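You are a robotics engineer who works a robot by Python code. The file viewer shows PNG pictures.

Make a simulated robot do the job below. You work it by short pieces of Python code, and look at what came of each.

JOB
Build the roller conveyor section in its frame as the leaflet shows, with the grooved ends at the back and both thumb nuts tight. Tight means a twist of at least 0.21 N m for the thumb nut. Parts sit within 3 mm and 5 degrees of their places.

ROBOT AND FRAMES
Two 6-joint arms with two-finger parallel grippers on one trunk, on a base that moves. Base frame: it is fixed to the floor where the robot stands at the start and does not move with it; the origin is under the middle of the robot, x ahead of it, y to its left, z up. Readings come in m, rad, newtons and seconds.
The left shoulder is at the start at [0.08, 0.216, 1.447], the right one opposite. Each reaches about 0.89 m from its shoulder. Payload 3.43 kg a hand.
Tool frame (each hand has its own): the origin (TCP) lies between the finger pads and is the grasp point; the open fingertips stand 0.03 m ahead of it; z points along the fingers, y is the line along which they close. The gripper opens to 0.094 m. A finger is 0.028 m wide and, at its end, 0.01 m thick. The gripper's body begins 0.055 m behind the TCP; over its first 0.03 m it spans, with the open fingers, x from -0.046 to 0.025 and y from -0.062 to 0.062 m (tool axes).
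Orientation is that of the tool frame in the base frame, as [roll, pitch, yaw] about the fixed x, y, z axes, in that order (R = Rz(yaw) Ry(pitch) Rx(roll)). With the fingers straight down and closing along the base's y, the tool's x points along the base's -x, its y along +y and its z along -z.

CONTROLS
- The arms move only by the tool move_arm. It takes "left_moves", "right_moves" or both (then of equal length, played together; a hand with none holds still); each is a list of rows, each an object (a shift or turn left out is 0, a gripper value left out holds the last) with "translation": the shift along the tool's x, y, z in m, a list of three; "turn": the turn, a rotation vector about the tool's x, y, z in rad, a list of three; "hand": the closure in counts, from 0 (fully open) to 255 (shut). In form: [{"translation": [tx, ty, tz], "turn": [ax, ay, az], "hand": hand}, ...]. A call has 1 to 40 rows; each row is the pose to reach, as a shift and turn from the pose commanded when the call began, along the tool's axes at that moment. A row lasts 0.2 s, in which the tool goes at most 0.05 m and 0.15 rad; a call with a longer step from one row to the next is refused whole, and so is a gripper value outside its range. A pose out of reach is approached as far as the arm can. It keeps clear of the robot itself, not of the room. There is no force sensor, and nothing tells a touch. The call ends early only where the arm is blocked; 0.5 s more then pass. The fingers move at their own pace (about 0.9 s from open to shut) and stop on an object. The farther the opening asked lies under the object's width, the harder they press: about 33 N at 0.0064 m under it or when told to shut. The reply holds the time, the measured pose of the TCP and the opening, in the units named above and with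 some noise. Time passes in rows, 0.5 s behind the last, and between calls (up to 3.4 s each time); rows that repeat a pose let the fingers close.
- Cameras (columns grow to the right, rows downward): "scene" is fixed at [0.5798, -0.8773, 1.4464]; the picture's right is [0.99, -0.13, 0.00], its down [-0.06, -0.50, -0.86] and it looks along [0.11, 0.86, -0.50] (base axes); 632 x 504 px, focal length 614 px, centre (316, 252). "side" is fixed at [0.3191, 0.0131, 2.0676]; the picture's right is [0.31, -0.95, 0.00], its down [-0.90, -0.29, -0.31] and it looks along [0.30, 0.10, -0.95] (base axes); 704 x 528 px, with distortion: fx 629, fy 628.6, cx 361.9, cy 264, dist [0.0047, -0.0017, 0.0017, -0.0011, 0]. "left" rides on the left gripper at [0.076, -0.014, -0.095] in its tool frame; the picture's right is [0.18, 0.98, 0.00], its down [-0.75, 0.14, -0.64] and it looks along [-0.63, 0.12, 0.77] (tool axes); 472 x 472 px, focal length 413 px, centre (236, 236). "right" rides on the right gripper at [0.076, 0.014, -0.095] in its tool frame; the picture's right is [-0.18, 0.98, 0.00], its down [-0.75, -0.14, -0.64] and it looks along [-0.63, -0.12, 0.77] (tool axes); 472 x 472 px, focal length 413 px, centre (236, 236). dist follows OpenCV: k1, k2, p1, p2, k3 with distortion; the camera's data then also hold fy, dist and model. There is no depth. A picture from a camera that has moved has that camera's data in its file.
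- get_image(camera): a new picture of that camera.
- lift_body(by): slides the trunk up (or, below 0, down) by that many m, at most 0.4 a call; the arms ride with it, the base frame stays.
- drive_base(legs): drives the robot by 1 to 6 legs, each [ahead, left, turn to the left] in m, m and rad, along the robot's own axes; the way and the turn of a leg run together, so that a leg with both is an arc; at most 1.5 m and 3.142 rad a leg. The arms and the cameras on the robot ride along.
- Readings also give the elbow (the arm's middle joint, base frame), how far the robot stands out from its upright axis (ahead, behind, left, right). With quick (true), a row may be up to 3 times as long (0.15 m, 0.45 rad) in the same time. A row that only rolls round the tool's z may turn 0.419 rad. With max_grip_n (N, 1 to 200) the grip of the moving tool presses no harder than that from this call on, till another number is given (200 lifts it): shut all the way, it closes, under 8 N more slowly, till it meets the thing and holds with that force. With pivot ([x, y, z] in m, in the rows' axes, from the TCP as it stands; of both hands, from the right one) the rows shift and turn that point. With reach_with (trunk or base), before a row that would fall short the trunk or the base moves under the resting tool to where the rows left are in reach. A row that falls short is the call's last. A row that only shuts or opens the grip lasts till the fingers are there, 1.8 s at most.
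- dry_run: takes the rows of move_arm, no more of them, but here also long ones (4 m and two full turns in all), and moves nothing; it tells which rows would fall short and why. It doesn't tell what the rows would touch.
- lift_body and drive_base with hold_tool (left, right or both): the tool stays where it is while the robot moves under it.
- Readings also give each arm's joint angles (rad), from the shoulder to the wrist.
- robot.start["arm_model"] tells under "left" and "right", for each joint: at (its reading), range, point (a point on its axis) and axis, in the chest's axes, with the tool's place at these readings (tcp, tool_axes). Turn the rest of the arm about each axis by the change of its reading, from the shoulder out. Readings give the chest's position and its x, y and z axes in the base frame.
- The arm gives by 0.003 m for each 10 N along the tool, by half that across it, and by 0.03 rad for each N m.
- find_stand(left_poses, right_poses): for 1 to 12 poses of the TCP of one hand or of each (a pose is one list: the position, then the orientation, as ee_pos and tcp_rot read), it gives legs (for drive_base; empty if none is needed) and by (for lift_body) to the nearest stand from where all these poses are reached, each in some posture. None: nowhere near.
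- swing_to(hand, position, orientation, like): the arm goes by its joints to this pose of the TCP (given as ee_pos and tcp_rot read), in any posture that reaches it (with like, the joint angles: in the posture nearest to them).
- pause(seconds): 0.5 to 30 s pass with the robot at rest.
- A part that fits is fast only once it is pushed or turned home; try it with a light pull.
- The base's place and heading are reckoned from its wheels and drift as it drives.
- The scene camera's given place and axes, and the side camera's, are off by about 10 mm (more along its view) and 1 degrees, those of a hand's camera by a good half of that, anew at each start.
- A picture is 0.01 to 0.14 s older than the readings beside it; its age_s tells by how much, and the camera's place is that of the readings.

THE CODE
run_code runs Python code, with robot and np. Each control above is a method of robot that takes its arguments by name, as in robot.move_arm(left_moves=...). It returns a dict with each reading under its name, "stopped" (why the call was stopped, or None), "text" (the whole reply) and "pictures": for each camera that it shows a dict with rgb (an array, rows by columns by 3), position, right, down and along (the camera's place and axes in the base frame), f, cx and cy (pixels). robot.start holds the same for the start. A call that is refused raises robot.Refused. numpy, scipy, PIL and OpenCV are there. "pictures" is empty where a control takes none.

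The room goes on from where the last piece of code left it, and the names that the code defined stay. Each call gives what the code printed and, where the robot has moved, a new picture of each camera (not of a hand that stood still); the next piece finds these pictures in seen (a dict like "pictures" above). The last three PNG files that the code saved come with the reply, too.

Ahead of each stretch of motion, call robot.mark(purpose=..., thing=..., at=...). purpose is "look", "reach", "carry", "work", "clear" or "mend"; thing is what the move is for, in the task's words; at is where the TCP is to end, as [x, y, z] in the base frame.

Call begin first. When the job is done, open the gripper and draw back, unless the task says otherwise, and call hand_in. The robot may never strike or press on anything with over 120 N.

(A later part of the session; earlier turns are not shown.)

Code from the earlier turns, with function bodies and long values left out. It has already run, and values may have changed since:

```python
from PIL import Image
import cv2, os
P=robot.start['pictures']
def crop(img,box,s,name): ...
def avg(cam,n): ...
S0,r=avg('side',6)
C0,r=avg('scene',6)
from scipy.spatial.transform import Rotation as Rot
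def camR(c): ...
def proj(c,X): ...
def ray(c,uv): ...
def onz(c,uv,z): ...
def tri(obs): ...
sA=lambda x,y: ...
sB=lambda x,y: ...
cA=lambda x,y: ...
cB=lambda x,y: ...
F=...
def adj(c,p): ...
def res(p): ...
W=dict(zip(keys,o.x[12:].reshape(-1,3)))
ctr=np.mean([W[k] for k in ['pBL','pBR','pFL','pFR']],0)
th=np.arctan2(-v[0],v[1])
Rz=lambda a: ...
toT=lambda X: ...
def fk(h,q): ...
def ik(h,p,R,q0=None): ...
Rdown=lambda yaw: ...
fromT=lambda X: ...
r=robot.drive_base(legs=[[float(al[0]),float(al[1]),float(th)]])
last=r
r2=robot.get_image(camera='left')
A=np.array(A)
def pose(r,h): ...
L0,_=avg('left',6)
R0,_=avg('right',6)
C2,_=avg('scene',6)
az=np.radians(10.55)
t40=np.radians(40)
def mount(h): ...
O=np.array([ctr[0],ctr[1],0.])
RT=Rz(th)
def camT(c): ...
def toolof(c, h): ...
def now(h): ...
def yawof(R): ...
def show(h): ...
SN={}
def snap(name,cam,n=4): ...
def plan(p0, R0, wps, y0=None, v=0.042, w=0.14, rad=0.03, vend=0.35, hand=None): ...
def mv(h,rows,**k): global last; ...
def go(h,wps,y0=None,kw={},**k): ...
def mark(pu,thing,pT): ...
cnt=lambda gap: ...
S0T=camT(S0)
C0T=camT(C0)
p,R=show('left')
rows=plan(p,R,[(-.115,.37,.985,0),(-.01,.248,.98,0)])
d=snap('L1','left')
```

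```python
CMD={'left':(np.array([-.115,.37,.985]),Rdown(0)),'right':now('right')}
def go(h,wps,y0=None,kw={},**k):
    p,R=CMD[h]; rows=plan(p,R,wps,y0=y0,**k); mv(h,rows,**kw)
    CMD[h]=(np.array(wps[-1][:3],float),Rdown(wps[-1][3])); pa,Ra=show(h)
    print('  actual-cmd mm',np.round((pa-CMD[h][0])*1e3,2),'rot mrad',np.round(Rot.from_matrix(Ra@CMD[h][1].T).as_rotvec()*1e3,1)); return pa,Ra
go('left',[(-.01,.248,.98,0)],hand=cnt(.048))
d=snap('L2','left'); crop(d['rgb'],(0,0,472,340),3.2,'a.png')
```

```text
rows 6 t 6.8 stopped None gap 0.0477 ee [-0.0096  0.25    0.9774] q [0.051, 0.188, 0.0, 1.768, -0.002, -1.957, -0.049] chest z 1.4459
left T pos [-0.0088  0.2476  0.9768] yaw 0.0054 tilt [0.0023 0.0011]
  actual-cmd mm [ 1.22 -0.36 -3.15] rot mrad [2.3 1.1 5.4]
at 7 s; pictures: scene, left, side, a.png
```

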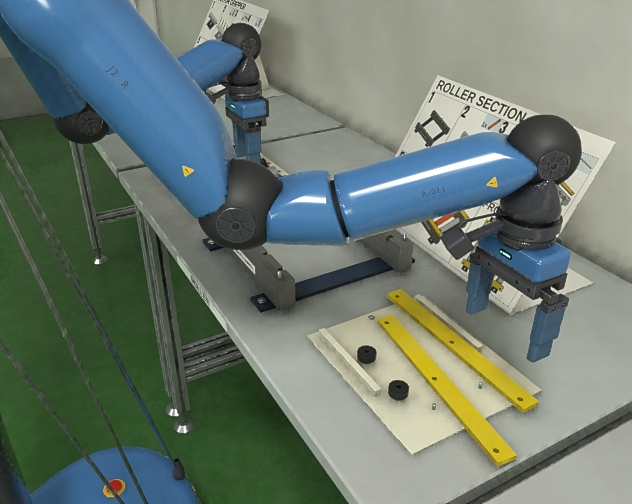

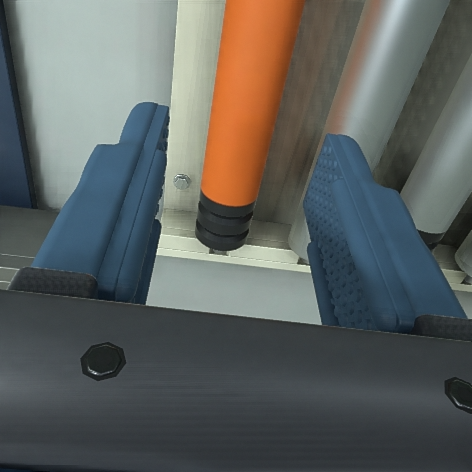

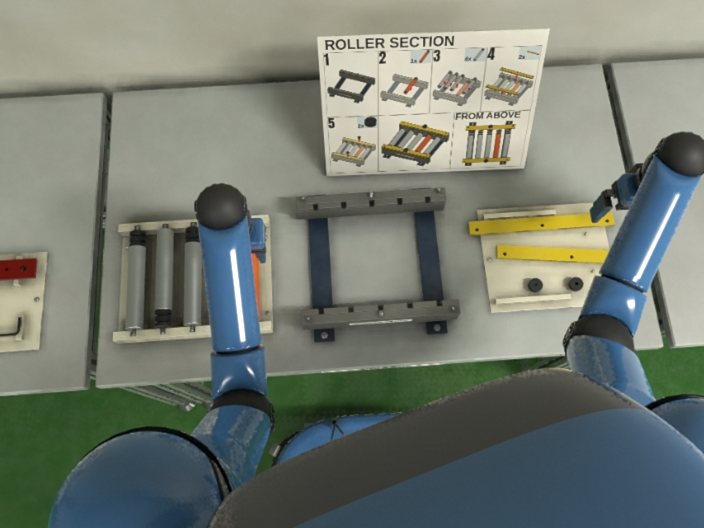

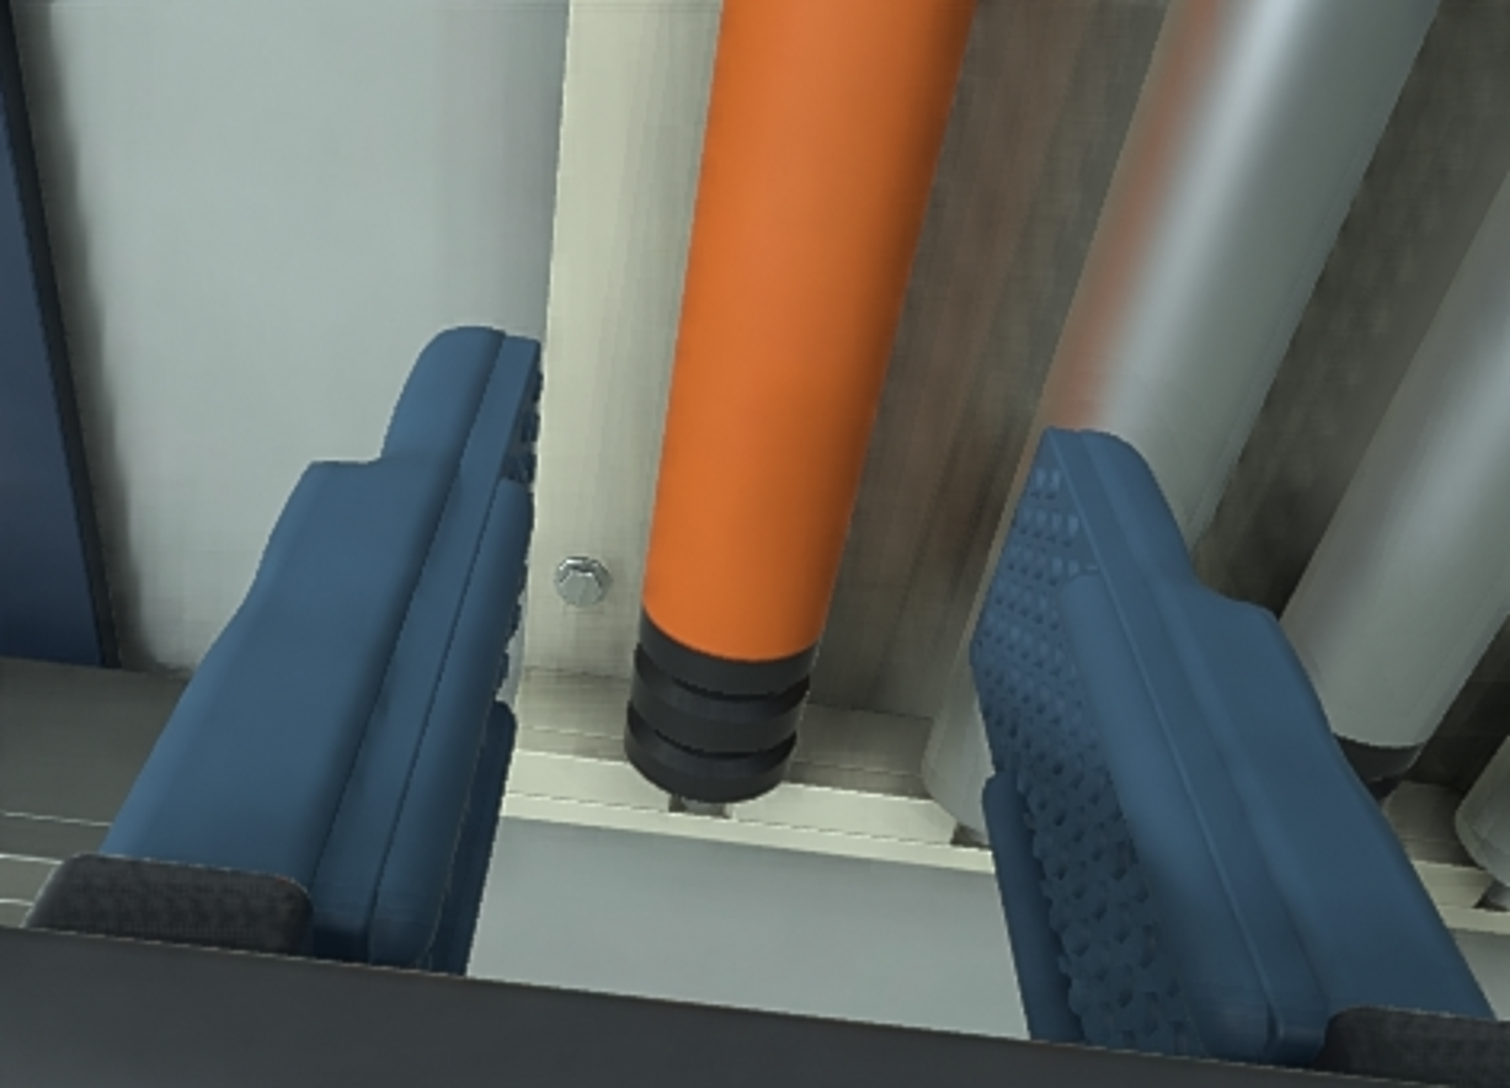

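```python
from scipy.ndimage import map_coordinates, gaussian_filter
PR={}   # name -> [value, prior mean, prior sd]
def par(n,v,sd): PR[n]=[v,v,sd]
for cam,sp,sr in (('left',.005,.008),('right',.005,.008),('side',.012,.015),('scene',.012,.015)):
    for i in range(6): par(f'{cam}{i}',0.,sp if i<3 else sr)
for n,v,sd in [('tipw',.012,.003),('tipz',.03,.0005),('pad',0.,.001),('scx',.022,.005),('scy',.025,.01),('scz',-.065,.01),('bx',.022,.004),('bz',-.055,.002),
 ('fx',0,.02),('fy',0,.02),('fa',0,.02),('fz',.916,.02),('xi',.1,.005),('xo',.13,.005),('hl',.145,.005),('sw',.0045,.002),('sl',.011,.003),('pit',.055,.002),('pinx',.121,.003),('piny',.135,.003),('pinh',.011,.003),('studh',.018,.004),
 ('kx',-.009,.02),('ky',.358,.02),('ka',0,.02),('kz',.886,.02),('kxi',.1,.005),('kxm',.111,.005),('kxo',.117,.005),('ksw',.0057,.002),('kpit',.055,.003),('khl',.15,.01),
 ('rr',.015,.002),('rh',.097,.004),('rb',.03,.004),('rdz',-.004,.004),('tz',.855,.02)]: par(n,v,sd)
for i in range(5): par(f'r{i}x',0,.002); par(f'r{i}y',0,.002); par(f'r{i}a',0,.01)
SN['S0']=dict(S0T,cam='side'); SN['C0']=dict(C0T,cam='scene')
V=lambda:{k:v[0] for k,v in PR.items()}
def camof(n,p):
    c=SN[n]; k=c['cam']; e=np.array([p[f'{k}{i}'] for i in range(6)]); M=camR(c)
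    d={a:c[a] for a in ('f','cx','cy','fy','dist') if a in c}
    pos=c['position']+M.T@e[:3]; M2=Rot.from_rotvec(e[3:]).as_matrix()@M
    if n+'_0' in p:
        w=np.array([p[f'{n}_{i}'] for i in range(6)]); t=toolof(c,k)[0]; Rw=Rot.from_rotvec(w[3:]).as_matrix()
        pos=t+Rw@(pos-t)+w[:3]; M2=M2@Rw.T
    d['position']=pos; d['right'],d['down'],d['along']=M2; return d
def camtool(h,p):
    t,M=mount(h); e=np.array([p[f'{h}{i}'] for i in range(6)]); M2=Rot.from_rotvec(e[3:]).as_matrix()@M
    return dict(position=t+M.T@e[:3],right=M2[0],down=M2[1],along=M2[2],f=413.4,cx=236.,cy=236.)
def loosen(n,sp=.0003,sr=.0007):
    for i in range(6): par(f'{n}_{i}',0.,sp if i<3 else sr)
def rz(a): c,s=np.cos(a),np.sin(a); return np.array([[c,-s,0],[s,c,0],[0,0,1.]])
FR=lambda p,X:np.array(X,float)@rz(p['fa']).T+[p['fx'],p['fy'],p['fz']]
RK=lambda p,X:np.array(X,float)@rz(p['ka']).T+[p['kx'],p['ky'],p['kz']]
RO=lambda p,i,X:RK(p,np.array(X,float)@rz(p[f'r{i}a']).T+[p[f'r{i}x'],p[f'r{i}y']+(2-i)*p['kpit'],p['rdz']])
PT=[]  # (snap or 'Tleft', fn, uv, sd)
def pt(n,fn,uv,sd=.5,s=1.): PT.append((n,fn,np.array(uv,float)/s,sd))
def tip(sx,sy,gap): return lambda p:[sx*p['tipw'],sy*(gap/2+p['pad']),p['tipz']]
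for h,s,gap,L in (('left',3,.0942,[(1,-1,269,280),(-1,-1,278,518),(1,1,1186,437),(-1,1,1093,637)]),('left',3.2,.0479,[(1,-1,539,340),(1,1,1045,428),(-1,1,971,653)]),('right',3,.0942,[(1,-1,289,454),(-1,-1,371,648),(1,1,1149,316),(-1,1,1137,533)])):
    for sx,sy,u,v in L: pt('T'+h,tip(sx,sy,gap),(u,v),.7,s)
for h,sy,u,v,sd in (('left',-1,309,1083,.7),('left',1,1400,1185,2),('right',-1,201,1116,.7),('right',1,1116,1027,.7)):
    pt('T'+h,lambda p,sy=sy:[p['scx'],sy*p['scy'],p['scz']],(u,v),sd,3)
FREE={}
def free(name,X,sd=.03):
    if name+'X' not in PR:
        for a,x in zip('XYZ',X): par(name+a,float(x),sd)
    return lambda p:[p[name+'X'],p[name+'Y'],p[name+'Z']]
for k,(sx,sy) in {'pBL':(1,1),'pBR':(1,-1),'pFL':(-1,1),'pFR':(-1,-1),'pBC':(1,0),'pFC':(-1,0)}.items():
    fn=lambda p,sx=sx,sy=sy:FR(p,[sx*p['pinx'],sy*p['piny'],p['pinh'] if sy else p['studh']]); pt('S0',fn,F[k][0],.6); pt('C0',fn,F[k][1],.6)
for k in ['scrFR','b1L','b1C','b1R','b2L','b2C','b2R','n1','n2','tFL','tFR','tBR','tscr','rackscr','leafTL','leafTR','leafBR']:
    fn=free(k,toT(W[k])); pt('S0',fn,F[k][0],.35); pt('C0',fn,F[k][1],.35)
pt('L2',free('rackscr',0),(582,584),.7,3.2)
pt('R0',free('b1R',0),(643,363),.4,3); pt('R0',free('b1C',0),(1344,237),.4,3); pt('R0',free('tBR',0),(703,531),.6,3)
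for i,sy,xx,u,v in [(3,-1,'kxm',286,56),(3,-1,'kxi',287,141),(3,1,'kxm',377,69),(3,1,'kxi',377,153),(2,-1,'kxm',703,128),(2,-1,'kxi',693,205),(2,1,'kxm',788,141),(2,1,'kxi',777,221),(1,-1,'kxm',1093,198),(1,-1,'kxi',1072,275),(1,1,'kxm',1171,213),(1,1,'kxi',1150,287),(0,-1,'kxm',1459,263),(0,-1,'kxi',1428,334)]:
    pt('L1',lambda p,i=i,sy=sy,xx=xx:RK(p,[-p[xx],(2-i)*p['kpit']+sy*p['ksw'],0]),(u,v),.7,3.2)
for i,sy,u,v in [(4,-1,667,813),(4,1,729,819),(3,-1,951,843),(2,1,1472,901)][:3]:
    pt('L2',lambda p,i=i,sy=sy:RK(p,[p['kxm'],(2-i)*p['kpit']+sy*p['ksw'],0]),(u,v),.8,3.2)
for i,(a,b) in enumerate([((150,224),(133,663)),((263,216),(251,655)),((374,209),(370,647)),((487,202),(488,639)),((597,195),(607,631))]):
    pt('S0',lambda p,i=i:RK(p,[p['kxm'],(2-i)*p['kpit'],0]),sA(*a),.7); pt('S0',lambda p,i=i:RK(p,[-p['kxm'],(2-i)*p['kpit'],0]),sA(*b),.7)
LEV=[['b1L','b1C','b1R','b2L','b2C','b2R'],['tFL','tFR','tBR'],['leafTL','leafTR'],['n1','n2']]
ED=[]  # (snap, fn(p,cam)->Nx3, keep idx, uv, normal, sd)
def resid(p,split=False):
    cams={}; out=[]
    def cm(n):
        if n not in cams: cams[n]=camtool(n[1:],p) if n in('Tleft','Tright') else camof(n,p)
        return cams[n]
    for n,fn,uv,sd in PT: out.append((proj(cm(n),np.array(fn(p),float))[0]-uv)/sd)
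    for n,lab,fn,keep,uv,nr,sd in ED:
        c=cm(n); out.append(((proj(c,fn(p,c)[keep])-uv)*nr).sum(1)/sd)
    if split: return out
    for g in LEV: z=np.array([p[k+'Z'] for k in g]); out.append((z-z.mean())/.0002)
    return np.concatenate(out)
def solve(names=None,it=6):
    names=list(PR) if names is None else names
    mu=np.array([PR[k][1] for k in names]); sd=np.array([PR[k][2] for k in names]); x=np.array([PR[k][0] for k in names],float); p=V()
    def f(x): p.update(zip(names,x)); return resid(p)
    for _ in range(it):
        r0=f(x); J=np.array([(f(x+1e-6*np.eye(len(x))[j])-r0)/1e-6 for j in range(len(x))]).T
        dx=np.zeros(len(x))
        for _2 in range(8):
            w=1/(1+((r0+J@dx)/2)**2) if _ or _2>3 else np.ones(len(r0))
            Hh=J.T@(J*w[:,None])+np.diag(1/sd**2); dx=-np.linalg.solve(Hh,J.T@(w*r0)+(x-mu)/sd**2)
        x=x+dx
        if np.abs(dx).max()<2e-5: break
    for k,v in zip(names,x): PR[k][0]=float(v)
    global SD,COV; COV=(names,np.linalg.inv(Hh)); SD=dict(zip(names,np.sqrt(np.diag(COV[1])))); r=f(x); print('rms',np.sqrt(np.mean(r**2)),'n',len(r),'>3:',(np.abs(r)>3).sum())
def rep(ks): print('  '.join('%s %.2f(%.2f)'%(k,PR[k][0]*1e3,SD.get(k,0)*1e3) for k in ks))
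solve()
rep([f'left{i}' for i in range(6)]); rep([f'right{i}' for i in range(6)]); rep([f'side{i}' for i in range(6)]); rep([f'scene{i}' for i in range(6)]); rep(list(PR)[24:62])
for (n,fn,uv,sd),e in zip(PT,resid(V(),True)):
    if np.abs(e).max()>1.8: print(n,uv,e*sd)
```

```text
rms 0.49277531045849166 n 197 >3: 0
left0 -1.98(0.47)  left1 4.40(0.72)  left2 8.99(0.97)  left3 -2.15(4.63)  left4 -0.67(3.13)  left5 -7.24(1.86)
right0 -1.69(0.42)  right1 4.05(0.78)  right2 -0.55(1.00)  right3 -1.69(4.84)  right4 -1.91(2.80)  right5 10.25(1.88)
side0 2.18(4.15)  side1 7.14(5.80)  side2 -0.46(1.60)  side3 8.24(4.61)  side4 2.27(3.01)  side5 13.18(0.93)
scene0 10.86(2.64)  scene1 2.84(2.51)  scene2 9.51(1.63)  scene3 12.26(2.11)  scene4 4.13(2.45)  scene5 4.11(2.22)
tipw 13.70(0.12)  tipz 29.94(0.49)  pad 1.01(0.28)  scx 25.17(1.08)  scy 21.48(0.49)  scz -64.77(1.05)  bx 22.00(4.00)  bz -55.00(2.00)  fx -2.75(0.97)  fy 6.17(0.76)  fa 12.47(2.55)  fz 909.39(2.86)  xi 100.00(5.00)  xo 130.00(5.00)  hl 145.00(5.00)  sw 4.50(2.00)  sl 11.00(3.00)  pit 55.00(2.00)  pinx 121.33(0.42)  piny 135.03(0.51)  pinh 11.62(2.41)  studh 16.64(2.47)  kx -16.15(0.76)  ky 367.21(0.37)  ka 14.64(1.98)  kz 876.28(1.15)  kxi 102.13(0.31)  kxm 112.94(0.29)  kxo 117.00(5.00)  ksw 6.03(0.09)  kpit 56.71(0.18)  khl 150.00(10.00)  rr 15.00(2.00)  rh 97.00(4.00)  rb 30.00(4.00)  rdz -4.00(4.00)  tz 855.00(20.00)  r0x 0.00(2.00)
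Tright [123.6667 216.    ] [ 0.2611 -1.4524]
at 7 s; pictures: none, as the robot has not moved
```

```python
def seg(T,a,b,n):
    def fn(p,c):
        A=np.array(a(p),float); B=np.array(b(p),float); t=np.linspace(0,1,n)[:,None]; return T(p,A+(B-A)*t)
    return fn
def sil(ends,r,s,n):
    def fn(p,c):
        A,B=ends(p); a=(B-A)/np.linalg.norm(B-A); d=c['position']-A; d=d-a*(d@a); L=np.linalg.norm(d); d/=L; R_=r(p); k=R_/L
        off=R_*(k*d+s*np.sqrt(1-k*k)*np.cross(a,d)); return A+off+(B-A)*np.linspace(0,1,n)[:,None]
    return fn
def circ(T,x,r,n=15,a0=-1.2,a1=1.2):
    t=np.linspace(a0,a1,n)
    return lambda p,c:T(p,np.c_[np.full(n,x(p)),r(p)*np.sin(t),r(p)*np.cos(t)])
GS=[1,-1,1,-1,1]  # side of the grooved end in the rack
def roller_curves(T,g,tag):
    out=[]
    for s in (1,-1): out.append((f'{tag}sil{s}',sil(lambda p:T(p,[[-g*(p['rh']-.004),0,0],[g*(p['rh']-p['rb']-.003),0,0]]),lambda p:p['rr'],s,24)))
    out.append((f'{tag}blk',circ(T,lambda p:g*(p['rh']-p['rb']),lambda p:p['rr'])))
    out.append((f'{tag}endg',circ(T,lambda p:g*p['rh'],lambda p:p['rr'],a0=-.9,a1=.9)))
    out.append((f'{tag}endp',circ(T,lambda p:-g*p['rh'],lambda p:p['rr'],a0=-.9,a1=.9)))
    return out
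def rack_rollers(ids): return sum([roller_curves(lambda p,X,i=i:RO(p,i,X),GS[i],f'r{i}') for i in ids],[])
def frame_curves(slots=True):
    out=[]
    for s in (1,-1):
        out.append((f'fo{s}',seg(FR,lambda p,s=s:[s*p['xo'],-p['hl']+.004,0],lambda p,s=s:[s*p['xo'],p['hl']-.004,0],40)))
        for e in (1,-1): out.append((f'fe{s}{e}',seg(FR,lambda p,s=s,e=e:[s*(p['xi']+.003),e*p['hl'],0],lambda p,s=s,e=e:[s*(p['xo']-.003),e*p['hl'],0],8)))
        for j in range(-2,2): out.append((f'fi{s}{j}',seg(FR,lambda p,s=s,j=j:[s*p['xi'],j*p['pit']+.009,0],lambda p,s=s,j=j:[s*p['xi'],(j+1)*p['pit']-.009,0],8)))
        if slots:
          for j in range(-2,3):
            for e in (1,-1): out.append((f'fs{s}{j}{e}',seg(FR,lambda p,s=s,j=j,e=e:[s*(p['xi']+.002),j*p['pit']+e*p['sw'],0],lambda p,s=s,j=j,e=e:[s*(p['xi']+p['sl']-.002),j*p['pit']+e*p['sw'],0],4)))
            out.append((f'fb{s}{j}',seg(FR,lambda p,s=s,j=j:[s*(p['xi']+p['sl']),j*p['pit']-.0025,0],lambda p,s=s,j=j:[s*(p['xi']+p['sl']),j*p['pit']+.0025,0],4)))
    return out
def gripmask(n):
    c=SN[n]; im=c['rgb'].astype(int); m=np.zeros(im.shape[:2],np.uint8)
    if c['cam'] in('left','right'):
        m=((im[...,2]-im[...,0]>20)&(im[...,2]>im[...,1]+6)&(im[...,1]>im[...,0]+10)).astype(np.uint8)
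        poly=[[0,289],[472,341],[472,472],[0,472]] if c['cam']=='left' else [[0,333],[472,282],[472,472],[0,472]]
        cv2.fillPoly(m,[np.array(poly,np.int32)],1)
    for poly in c.get('block',[]): cv2.fillPoly(m,[np.array(poly,np.int32)],1)
    return cv2.dilate(m,np.ones((7,7),np.uint8))>0
def assoc(n,curves,k=3.,sd=.5,thr=6,replace=True):
    global ED
    labs={l for l,_ in curves}; ED=[e for e in ED if not(e[0]==n and e[1] in labs)]
    p=V(); c=camof(n,p); im=gaussian_filter(SN[n]['rgb'].astype(float),(.5,.5,0)); M=gripmask(n); Hh,Ww=M.shape; ss=np.arange(-k-1,k+1.01,.25)
    for lab,fn in curves:
        X=fn(p,c)
        if (((X-c['position'])@c['along'])<.03).any(): continue
        u=proj(c,X); t=np.gradient(u,axis=0); t/=np.linalg.norm(t,axis=1)[:,None]+1e-12; nr=np.c_[-t[:,1],t[:,0]]; keep=[]; uv=[]
        for i in range(len(u)):
            if not(4<u[i,0]<Ww-4 and 4<u[i,1]<Hh-4) or M[int(u[i,1]),int(u[i,0])]: continue
            q=u[i]-.5+ss[:,None,None]*nr[i]+np.array([-1,0,1.])[None,:,None]*t[i]
            pr=np.stack([map_coordinates(im[...,ch],[q[...,1],q[...,0]],order=1,mode='nearest').mean(1) for ch in range(3)],1)
            g=np.linalg.norm(pr[4:]-pr[:-4],axis=1); s2=ss[2:-2]; j=np.argmax(g*np.exp(-.5*(s2/(k*1.2))**2))
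            while 0<j<len(g)-1 and max(g[j-1],g[j+1])>g[j]: j=j-1 if g[j-1]>g[j+1] else j+1
            if j<2 or j>len(g)-3 or g[j]<thr: continue
            lo,hi=max(0,j-5),min(len(g),j+6); wv=np.clip(g[lo:hi]-.6*g[j],0,None); keep.append(i); uv.append(u[i]+nr[i]*(wv@s2[lo:hi])/wv.sum())
        if keep: ED.append((n,lab,fn,np.array(keep),np.array(uv),nr[keep],sd*max(1,np.sqrt(len(keep)/4))))
def drop(n,pred):
    global ED
    ED=[e for e in ED if not(e[0]==n and pred(e[1]))]
def overlay(n,curves,box,s,name,pts=[]):
    p=V(); c=camof(n,p); im=Image.fromarray(SN[n]['rgb']).crop(box); im=np.array(im.resize((int(im.width*s),int(im.height*s)),Image.BICUBIC)); o=np.array(box[:2])
    f=lambda u:np.round(((u-o)*s-.5)*8).astype(np.int32)
    for lab,fn in curves:
        X=fn(p,c)
        if (((X-c['position'])@c['along'])>.03).all(): cv2.polylines(im,[f(proj(c,X))],False,(255,0,255),1,cv2.LINE_AA,3)
    for e in ED:
        if e[0]==n:
            for u in e[4]: cv2.circle(im,tuple(int(a) for a in f(u)),14,(0,255,0),-1,cv2.LINE_AA,3)
    for X in pts: cv2.circle(im,tuple(int(a) for a in f(proj(c,X)[0])),32,(0,255,255),1,cv2.LINE_AA,3)
    Image.fromarray(im).save(name)
for k in (5,3,2):
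    assoc('L1',[c for c in rack_rollers([1,2,3]) if c[0] not in('r2blk','r2endg','r1endp','r3endp','r1endg','r3endg')],k); assoc('L2',[c for c in rack_rollers([4,3,2]) if c[0] not in ('r2endg','r3endp')],k)
    assoc('S0',[c for c in rack_rollers(range(5)) if 'sil' in c[0] or 'blk' in c[0]],min(k,2),sd=.4)
    solve()
rep([f'left{i}' for i in range(6)]); rep(list(PR)[24:76])
overlay('L1',rack_rollers(range(5)),(0,0,472,340),3.2,'a.png'); overlay('L2',rack_rollers(range(5))+frame_curves(),(0,0,472,340),3.2,'b.png'); overlay('S0',rack_rollers(range(5))+frame_curves(),(100,170,470,360),4.2,'c.png')
```

```text
rms 0.4474648835465203 n 758 >3: 2
rms 0.3965918360610241 n 768 >3: 0
rms 0.3790983532737442 n 768 >3: 0
left0 -1.84(0.32)  left1 4.91(0.54)  left2 9.04(0.96)  left3 -5.81(2.94)  left4 1.05(2.07)  left5 -10.98(1.41)
tipw 13.70(0.12)  tipz 29.94(0.49)  pad 1.01(0.28)  scx 24.97(0.80)  scy 21.40(0.37)  scz -64.96(0.95)  bx 22.00(4.00)  bz -55.00(2.00)  fx -2.57(0.85)  fy 5.58(0.61)  fa 11.51(2.50)  fz 909.23(2.84)  xi 100.00(5.00)  xo 130.00(5.00)  hl 145.00(5.00)  sw 4.50(2.00)  sl 11.00(3.00)  pit 55.00(2.00)  pinx 121.04(0.41)  piny 134.90(0.50)  pinh 11.62(2.41)  studh 16.62(2.47)  kx -16.41(0.63)  ky 366.90(0.30)  ka 11.10(1.70)  kz 876.48(1.11)  kxi 102.22(0.26)  kxm 112.97(0.24)  kxo 117.00(5.00)  ksw 6.01(0.09)  kpit 56.65(0.16)  khl 150.00(10.00)  rr 16.13(0.04)  rh 98.48(0.21)  rb 32.00(0.29)  rdz -2.89(0.60)  tz 855.00(20.00)  r0x 0.25(0.63)  r0y -1.55(0.55)  r0a -2.06(4.88)  r1x 0.57(0.40)  r1y 0.57(0.32)  r1a 0.54(2.54)  r2x -0.58(0.38)  r2y 0.62(0.19)  r2a 0.18(2.12)  r3x 0.71(0.43)  r3y 0.75(0.16)  r3a 0.24(2.20)  r4x -0.69(0.45)  r4y -0.54(0.26)  r4a -0.15(2.57)
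at 7 s; pictures: a.png, b.png, c.png
```

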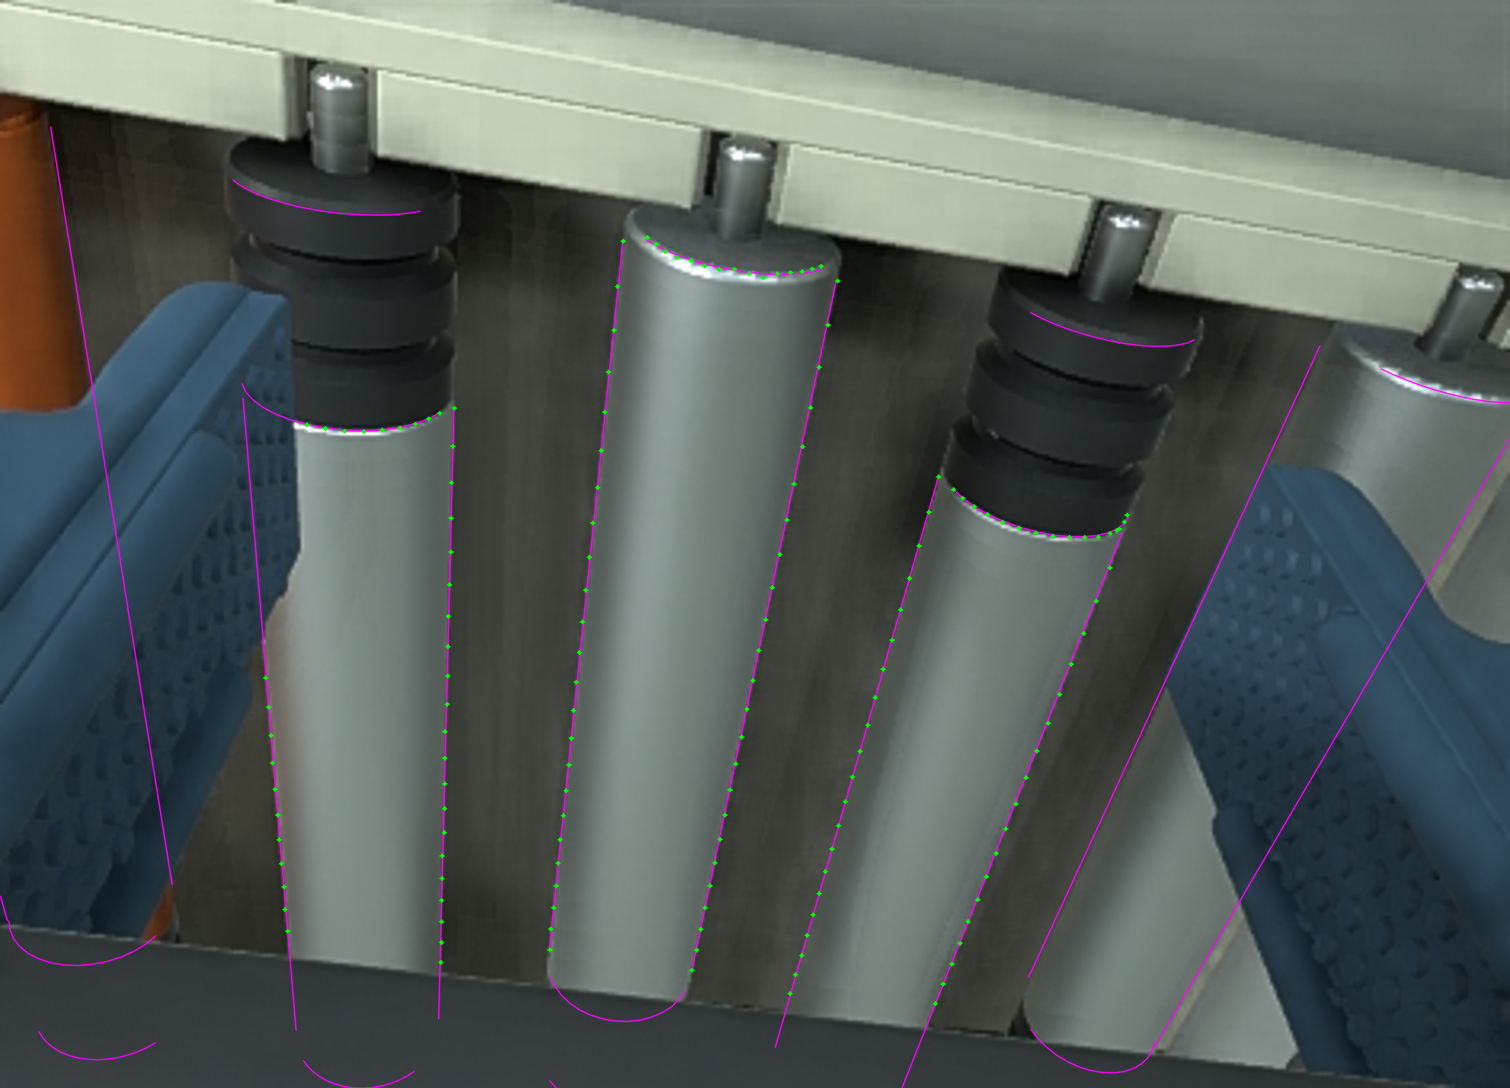

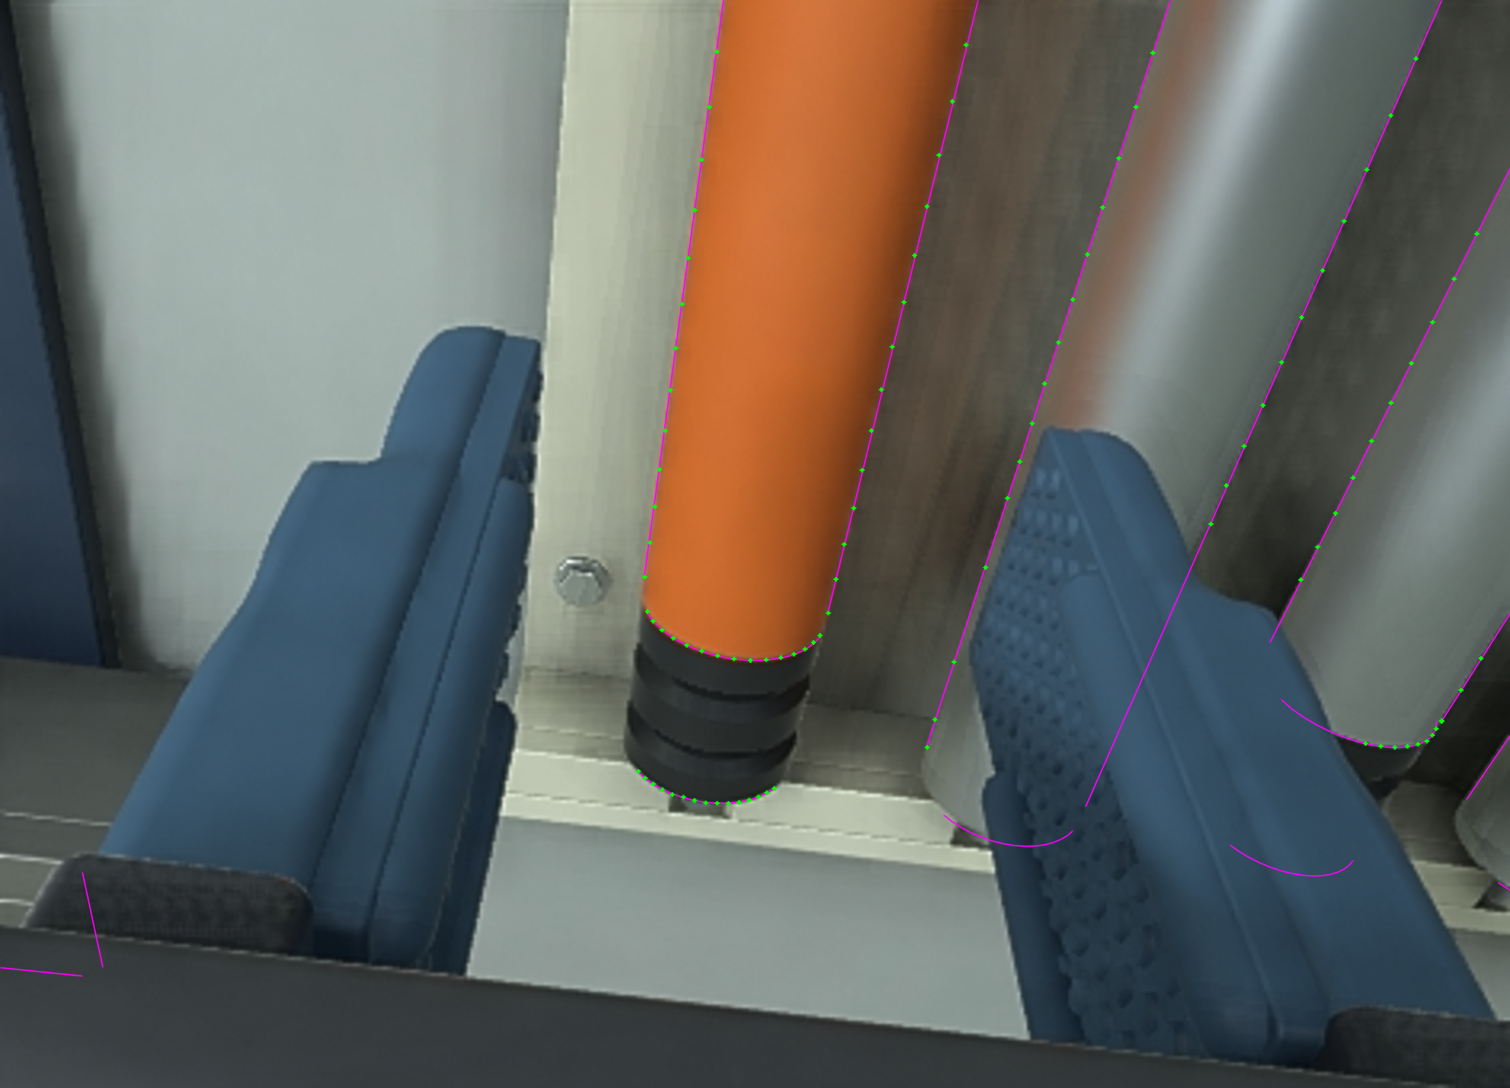

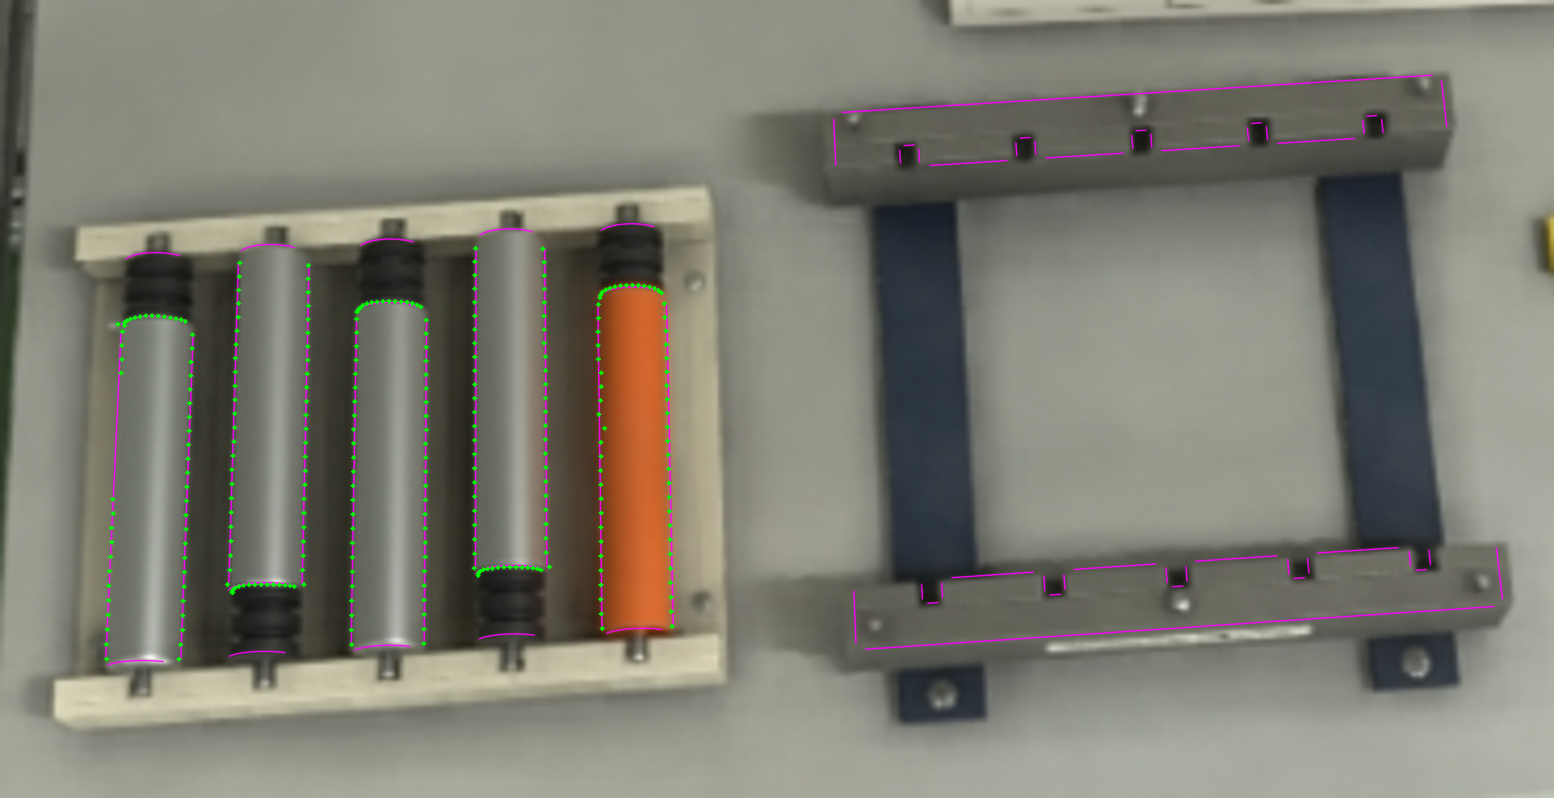

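```python
def go(h,wps,y0=None,kw={},rebase=True,tail=[],**k):
    p,R=CMD[h]; rows=plan(p,R,wps,y0=y0,**k)
    for hv in tail: rows.append(dict(rows[-1],hand=int(hv)))
    mv(h,rows,**kw)
    CMD[h]=(np.array(wps[-1][:3],float),Rdown(wps[-1][3])); pa,Ra=show(h)
    print('  actual-cmd mm',np.round((pa-CMD[h][0])*1e3,2),'rot mrad',np.round(Rot.from_matrix(Ra@CMD[h][1].T).as_rotvec()*1e3,1))
    if rebase: CMD[h]=(pa,Ra)
    return pa,Ra
CMD['left']=now('left')
p=V(); rep(['rackscrZ','tFLZ','b1CZ','n1Z']); c=RO(p,4,[0,0,0]); ya=p['ka']+p['r4a']; print(c,ya)
GZ=.018
mark('reach','orange roller',(c[0],c[1],c[2]+GZ))
go('left',[(c[0],c[1],c[2]+GZ+.045,ya),(c[0],c[1],c[2]+GZ,ya)],v=.03,rad=.02,tail=[255],rebase=False)
d=snap('L3','left'); crop(d['rgb'],(0,0,472,340),3.2,'a.png')
```

```text
rackscrZ 853.50(1.74)  tFLZ 852.77(1.52)  b1CZ 861.47(1.46)  n1Z 871.30(1.56)
[-0.0158  0.253   0.8736] 0.010952399378594409
rows 6 t 9.3 stopped None gap 0.0313 ee [-0.0162  0.2539  0.8936] q [0.063, 0.133, 0.0, 1.578, -0.003, -1.712, -0.059] chest z 1.4459
left T pos [-0.0179  0.2531  0.8955] yaw 0.0070 tilt [0.0028 0.0029]
  actual-cmd mm [-2.11  0.03  3.94] rot mrad [ 2.8  2.9 -4. ]
at 9 s; pictures: scene, left, side, a.png
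```

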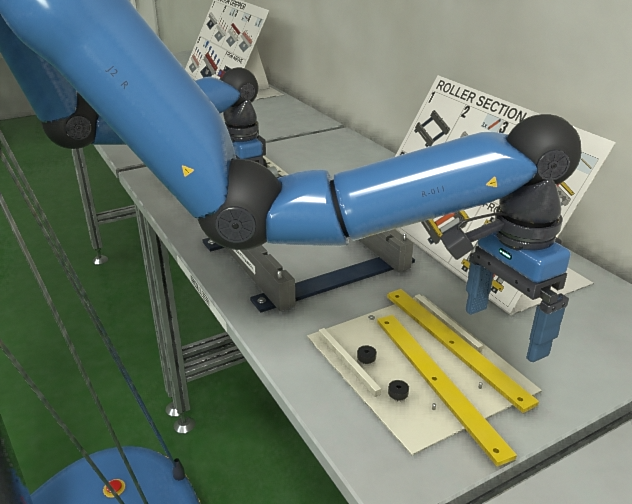

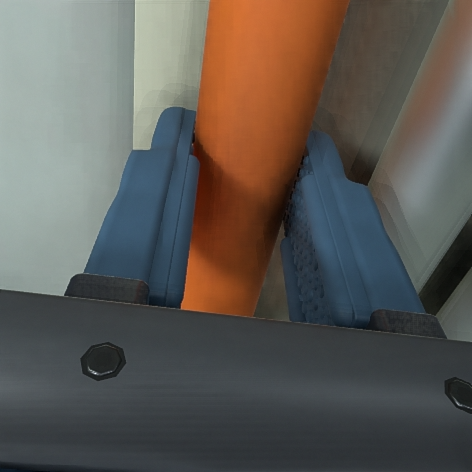

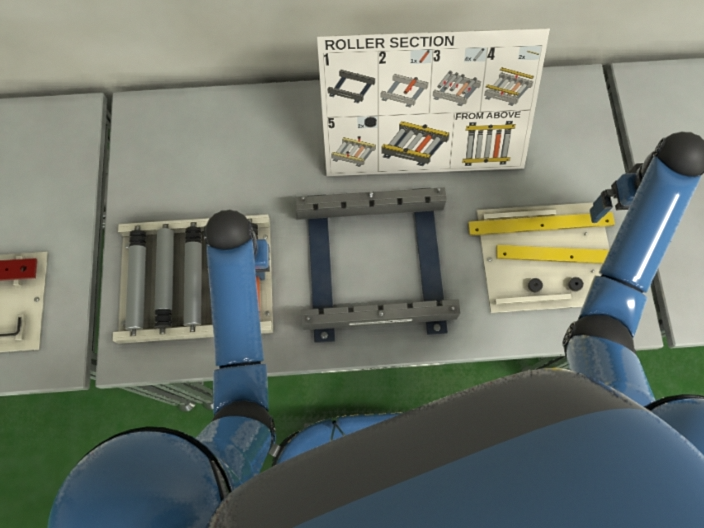

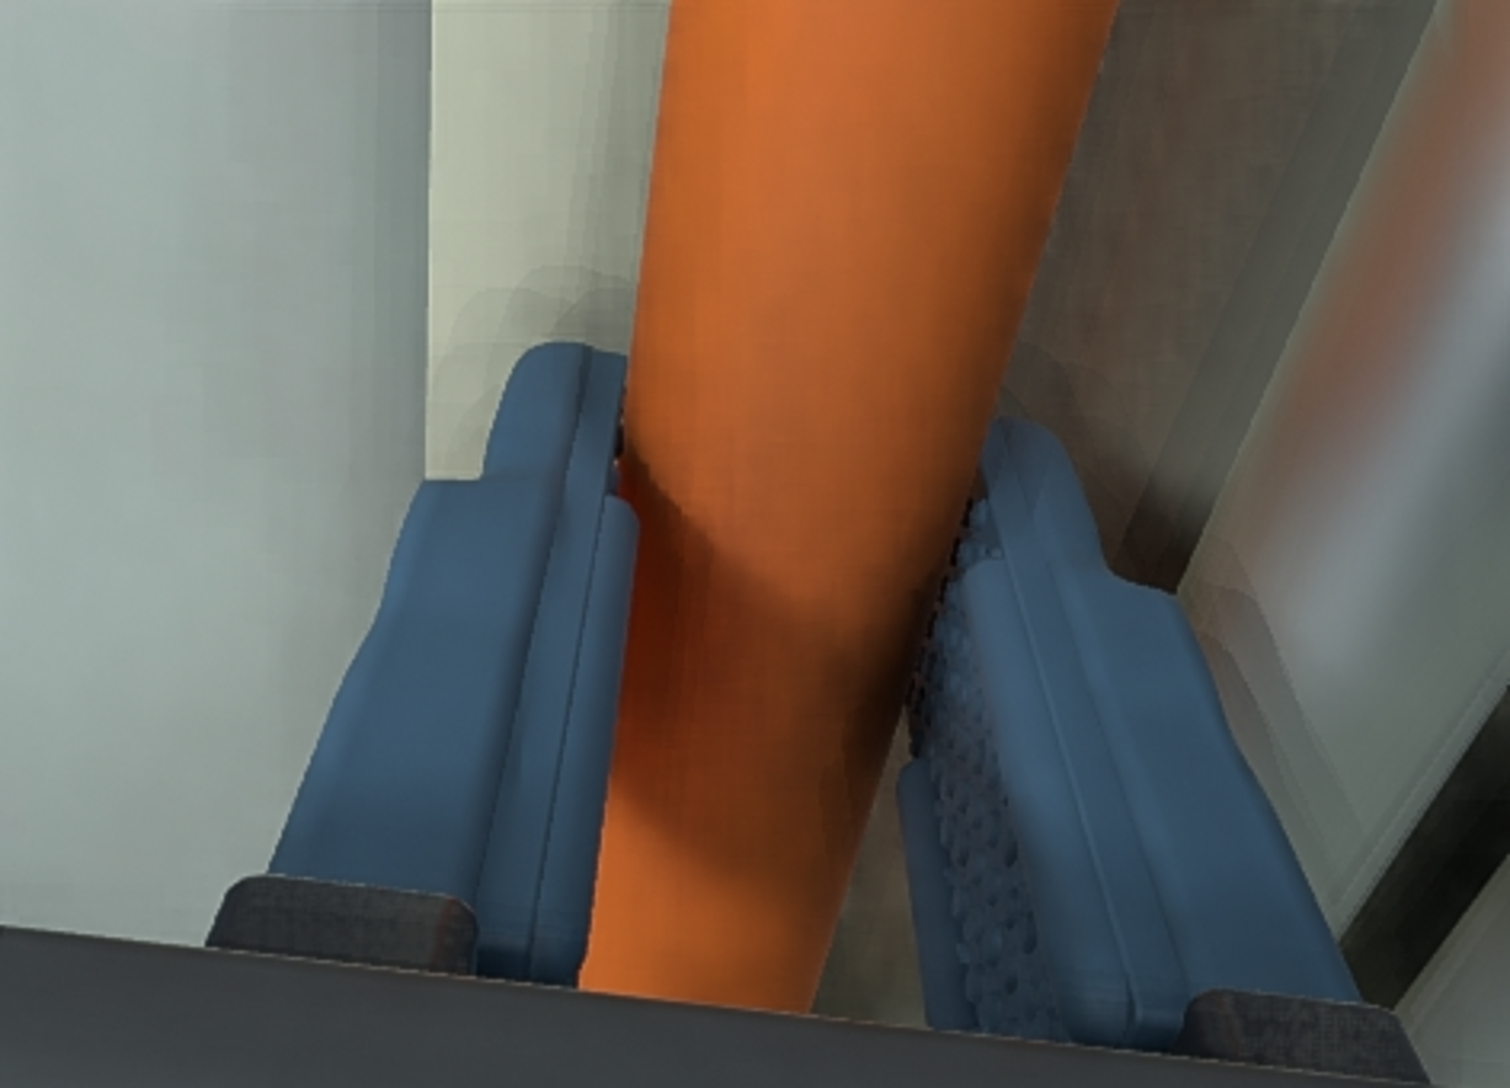

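```python
Q={'L0':[0.988,0.48,0.0,1.398,0.0,-1.878,-0.988],'L1':[0.436,-0.01,0.0,2.026,0.0,-2.011,-0.436],'L2':[0.051,0.188,0.0,1.768,-0.002,-1.957,-0.049],'L3':[0.063,0.133,0.0,1.578,-0.003,-1.712,-0.059]}
print(last['text']); show('left'); show('right')
Ca=RT.T@np.array(last['chest axes']).T; cp=toT(last['chest position']); print(cp,Ca)
for n,q in Q.items():
    pf,Rf=fk('left',q); pf=Ca@pf+cp; Rf=Ca@Rf; pc,Rc=toolof(SN[n],'left'); print(n,pf,pc,np.round((pc-pf)*1e3,2),np.round(Rot.from_matrix(Rc@Rf.T).as_rotvec()*1e3,1))
```

```text
time_s: 9.3
left_ee_pos: [0.5856, 0.3312, 0.8936]
left_tcp_rot: [3.139, -0.001, -2.753]
left_finger_gap: 0.0313
left_joint angles: [0.063, 0.133, 0.0, 1.578, -0.003, -1.712, -0.059]
left_elbow: [0.2981, 0.1907, 1.0939]
right_ee_pos: [0.8931, -0.3088, 1.0002]
right_tcp_rot: [-3.141, 0.0, -2.753]
right_finger_gap: 0.094
right_joint angles: [0.511, 0.48, 0.0, 1.403, 0.0, -1.883, -0.511]
right_elbow: [0.5805, -0.2707, 1.1467]
left joints allow a turn about the tool's z of: [2.793, -2.967]
trunk travel left (down, up): [-0.778, 0.062]
robot x, y, heading: [0.2315, -0.0766, 0.383]
stands out: [0.58, 0.35, 0.358, 0.529]
chest position: [0.2276, -0.0755, 1.4459]
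chest axes: [[0.926, 0.3775, -0.0001], [-0.3775, 0.926, -0.0002], [0.0, 0.0002, 1.0]]
left T pos [-0.0179  0.2531  0.8955] yaw 0.0070 tilt [0.0028 0.0029]
right T pos [ 0.0287 -0.4552  0.9995] yaw 0.0003 tilt [0.0007 0.0021]
[-0.5009  0.0116  1.4459] [[ 1.     -0.0016  0.0001]
 [ 0.0016  1.      0.0002]
 [-0.0001 -0.0002  1.    ]]
L0 [-0.1392  0.6569  0.9974] [-0.1389  0.657   0.9985] [0.36 0.12 1.11] [-1.  -0.7  0.3]
L1 [-0.1162  0.37    0.9817] [-0.1145  0.3707  0.9824] [1.79 0.7  0.71] [ 0.1 -0.4  2.5]
L2 [-0.01    0.2493  0.9771] [-0.0088  0.2476  0.9768] [ 1.18 -1.63 -0.22] [0.6 0.2 1. ]
L3 [-0.0182  0.2539  0.8946] [-0.0179  0.2531  0.8955] [ 0.21 -0.83  0.95] [0.1 1.9 0.9]
at 9 s; pictures: none, as the robot has not moved
```

```python
HELD={}
p=V(); p3,R3=toolof(SN['L3'],'left'); HELD['left']=R3.T@(RO(p,4,[0,0,0])-p3); print(HELD)
CMD['left']=(np.array([-.0175,.2532,.8952]),Rdown(.0065))
mark('carry','orange roller to slot 4',(-.004,-.05,.927))
go('left',[(-.0175,.2532,.976,.0065),(-.075,.03,.976,.008)],rad=.045,rebase=False)
show('right')
d=snap('L4','left'); crop(d['rgb'],(0,0,472,340),3.2,'a.png')
```

```text
{'left': array([-0.0022, -0.0001,  0.0219])}
rows 9 t 11.6 stopped None gap 0.0311 ee [-0.0738  0.0293  0.9749] q [-0.522, 0.152, 0.0, 1.81, -0.002, -1.963, 0.524] chest z 1.4459
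left T pos [-0.0736  0.0292  0.9752] yaw 0.0052 tilt [0.0009 0.001 ]
  actual-cmd mm [ 1.39 -0.84 -0.76] rot mrad [ 0.9  1.  -2.8]
right T pos [ 0.029  -0.4555  0.9992] yaw 0.0003 tilt [0.0009 0.0025]
at 12 s; pictures: scene, left, side, a.png
```

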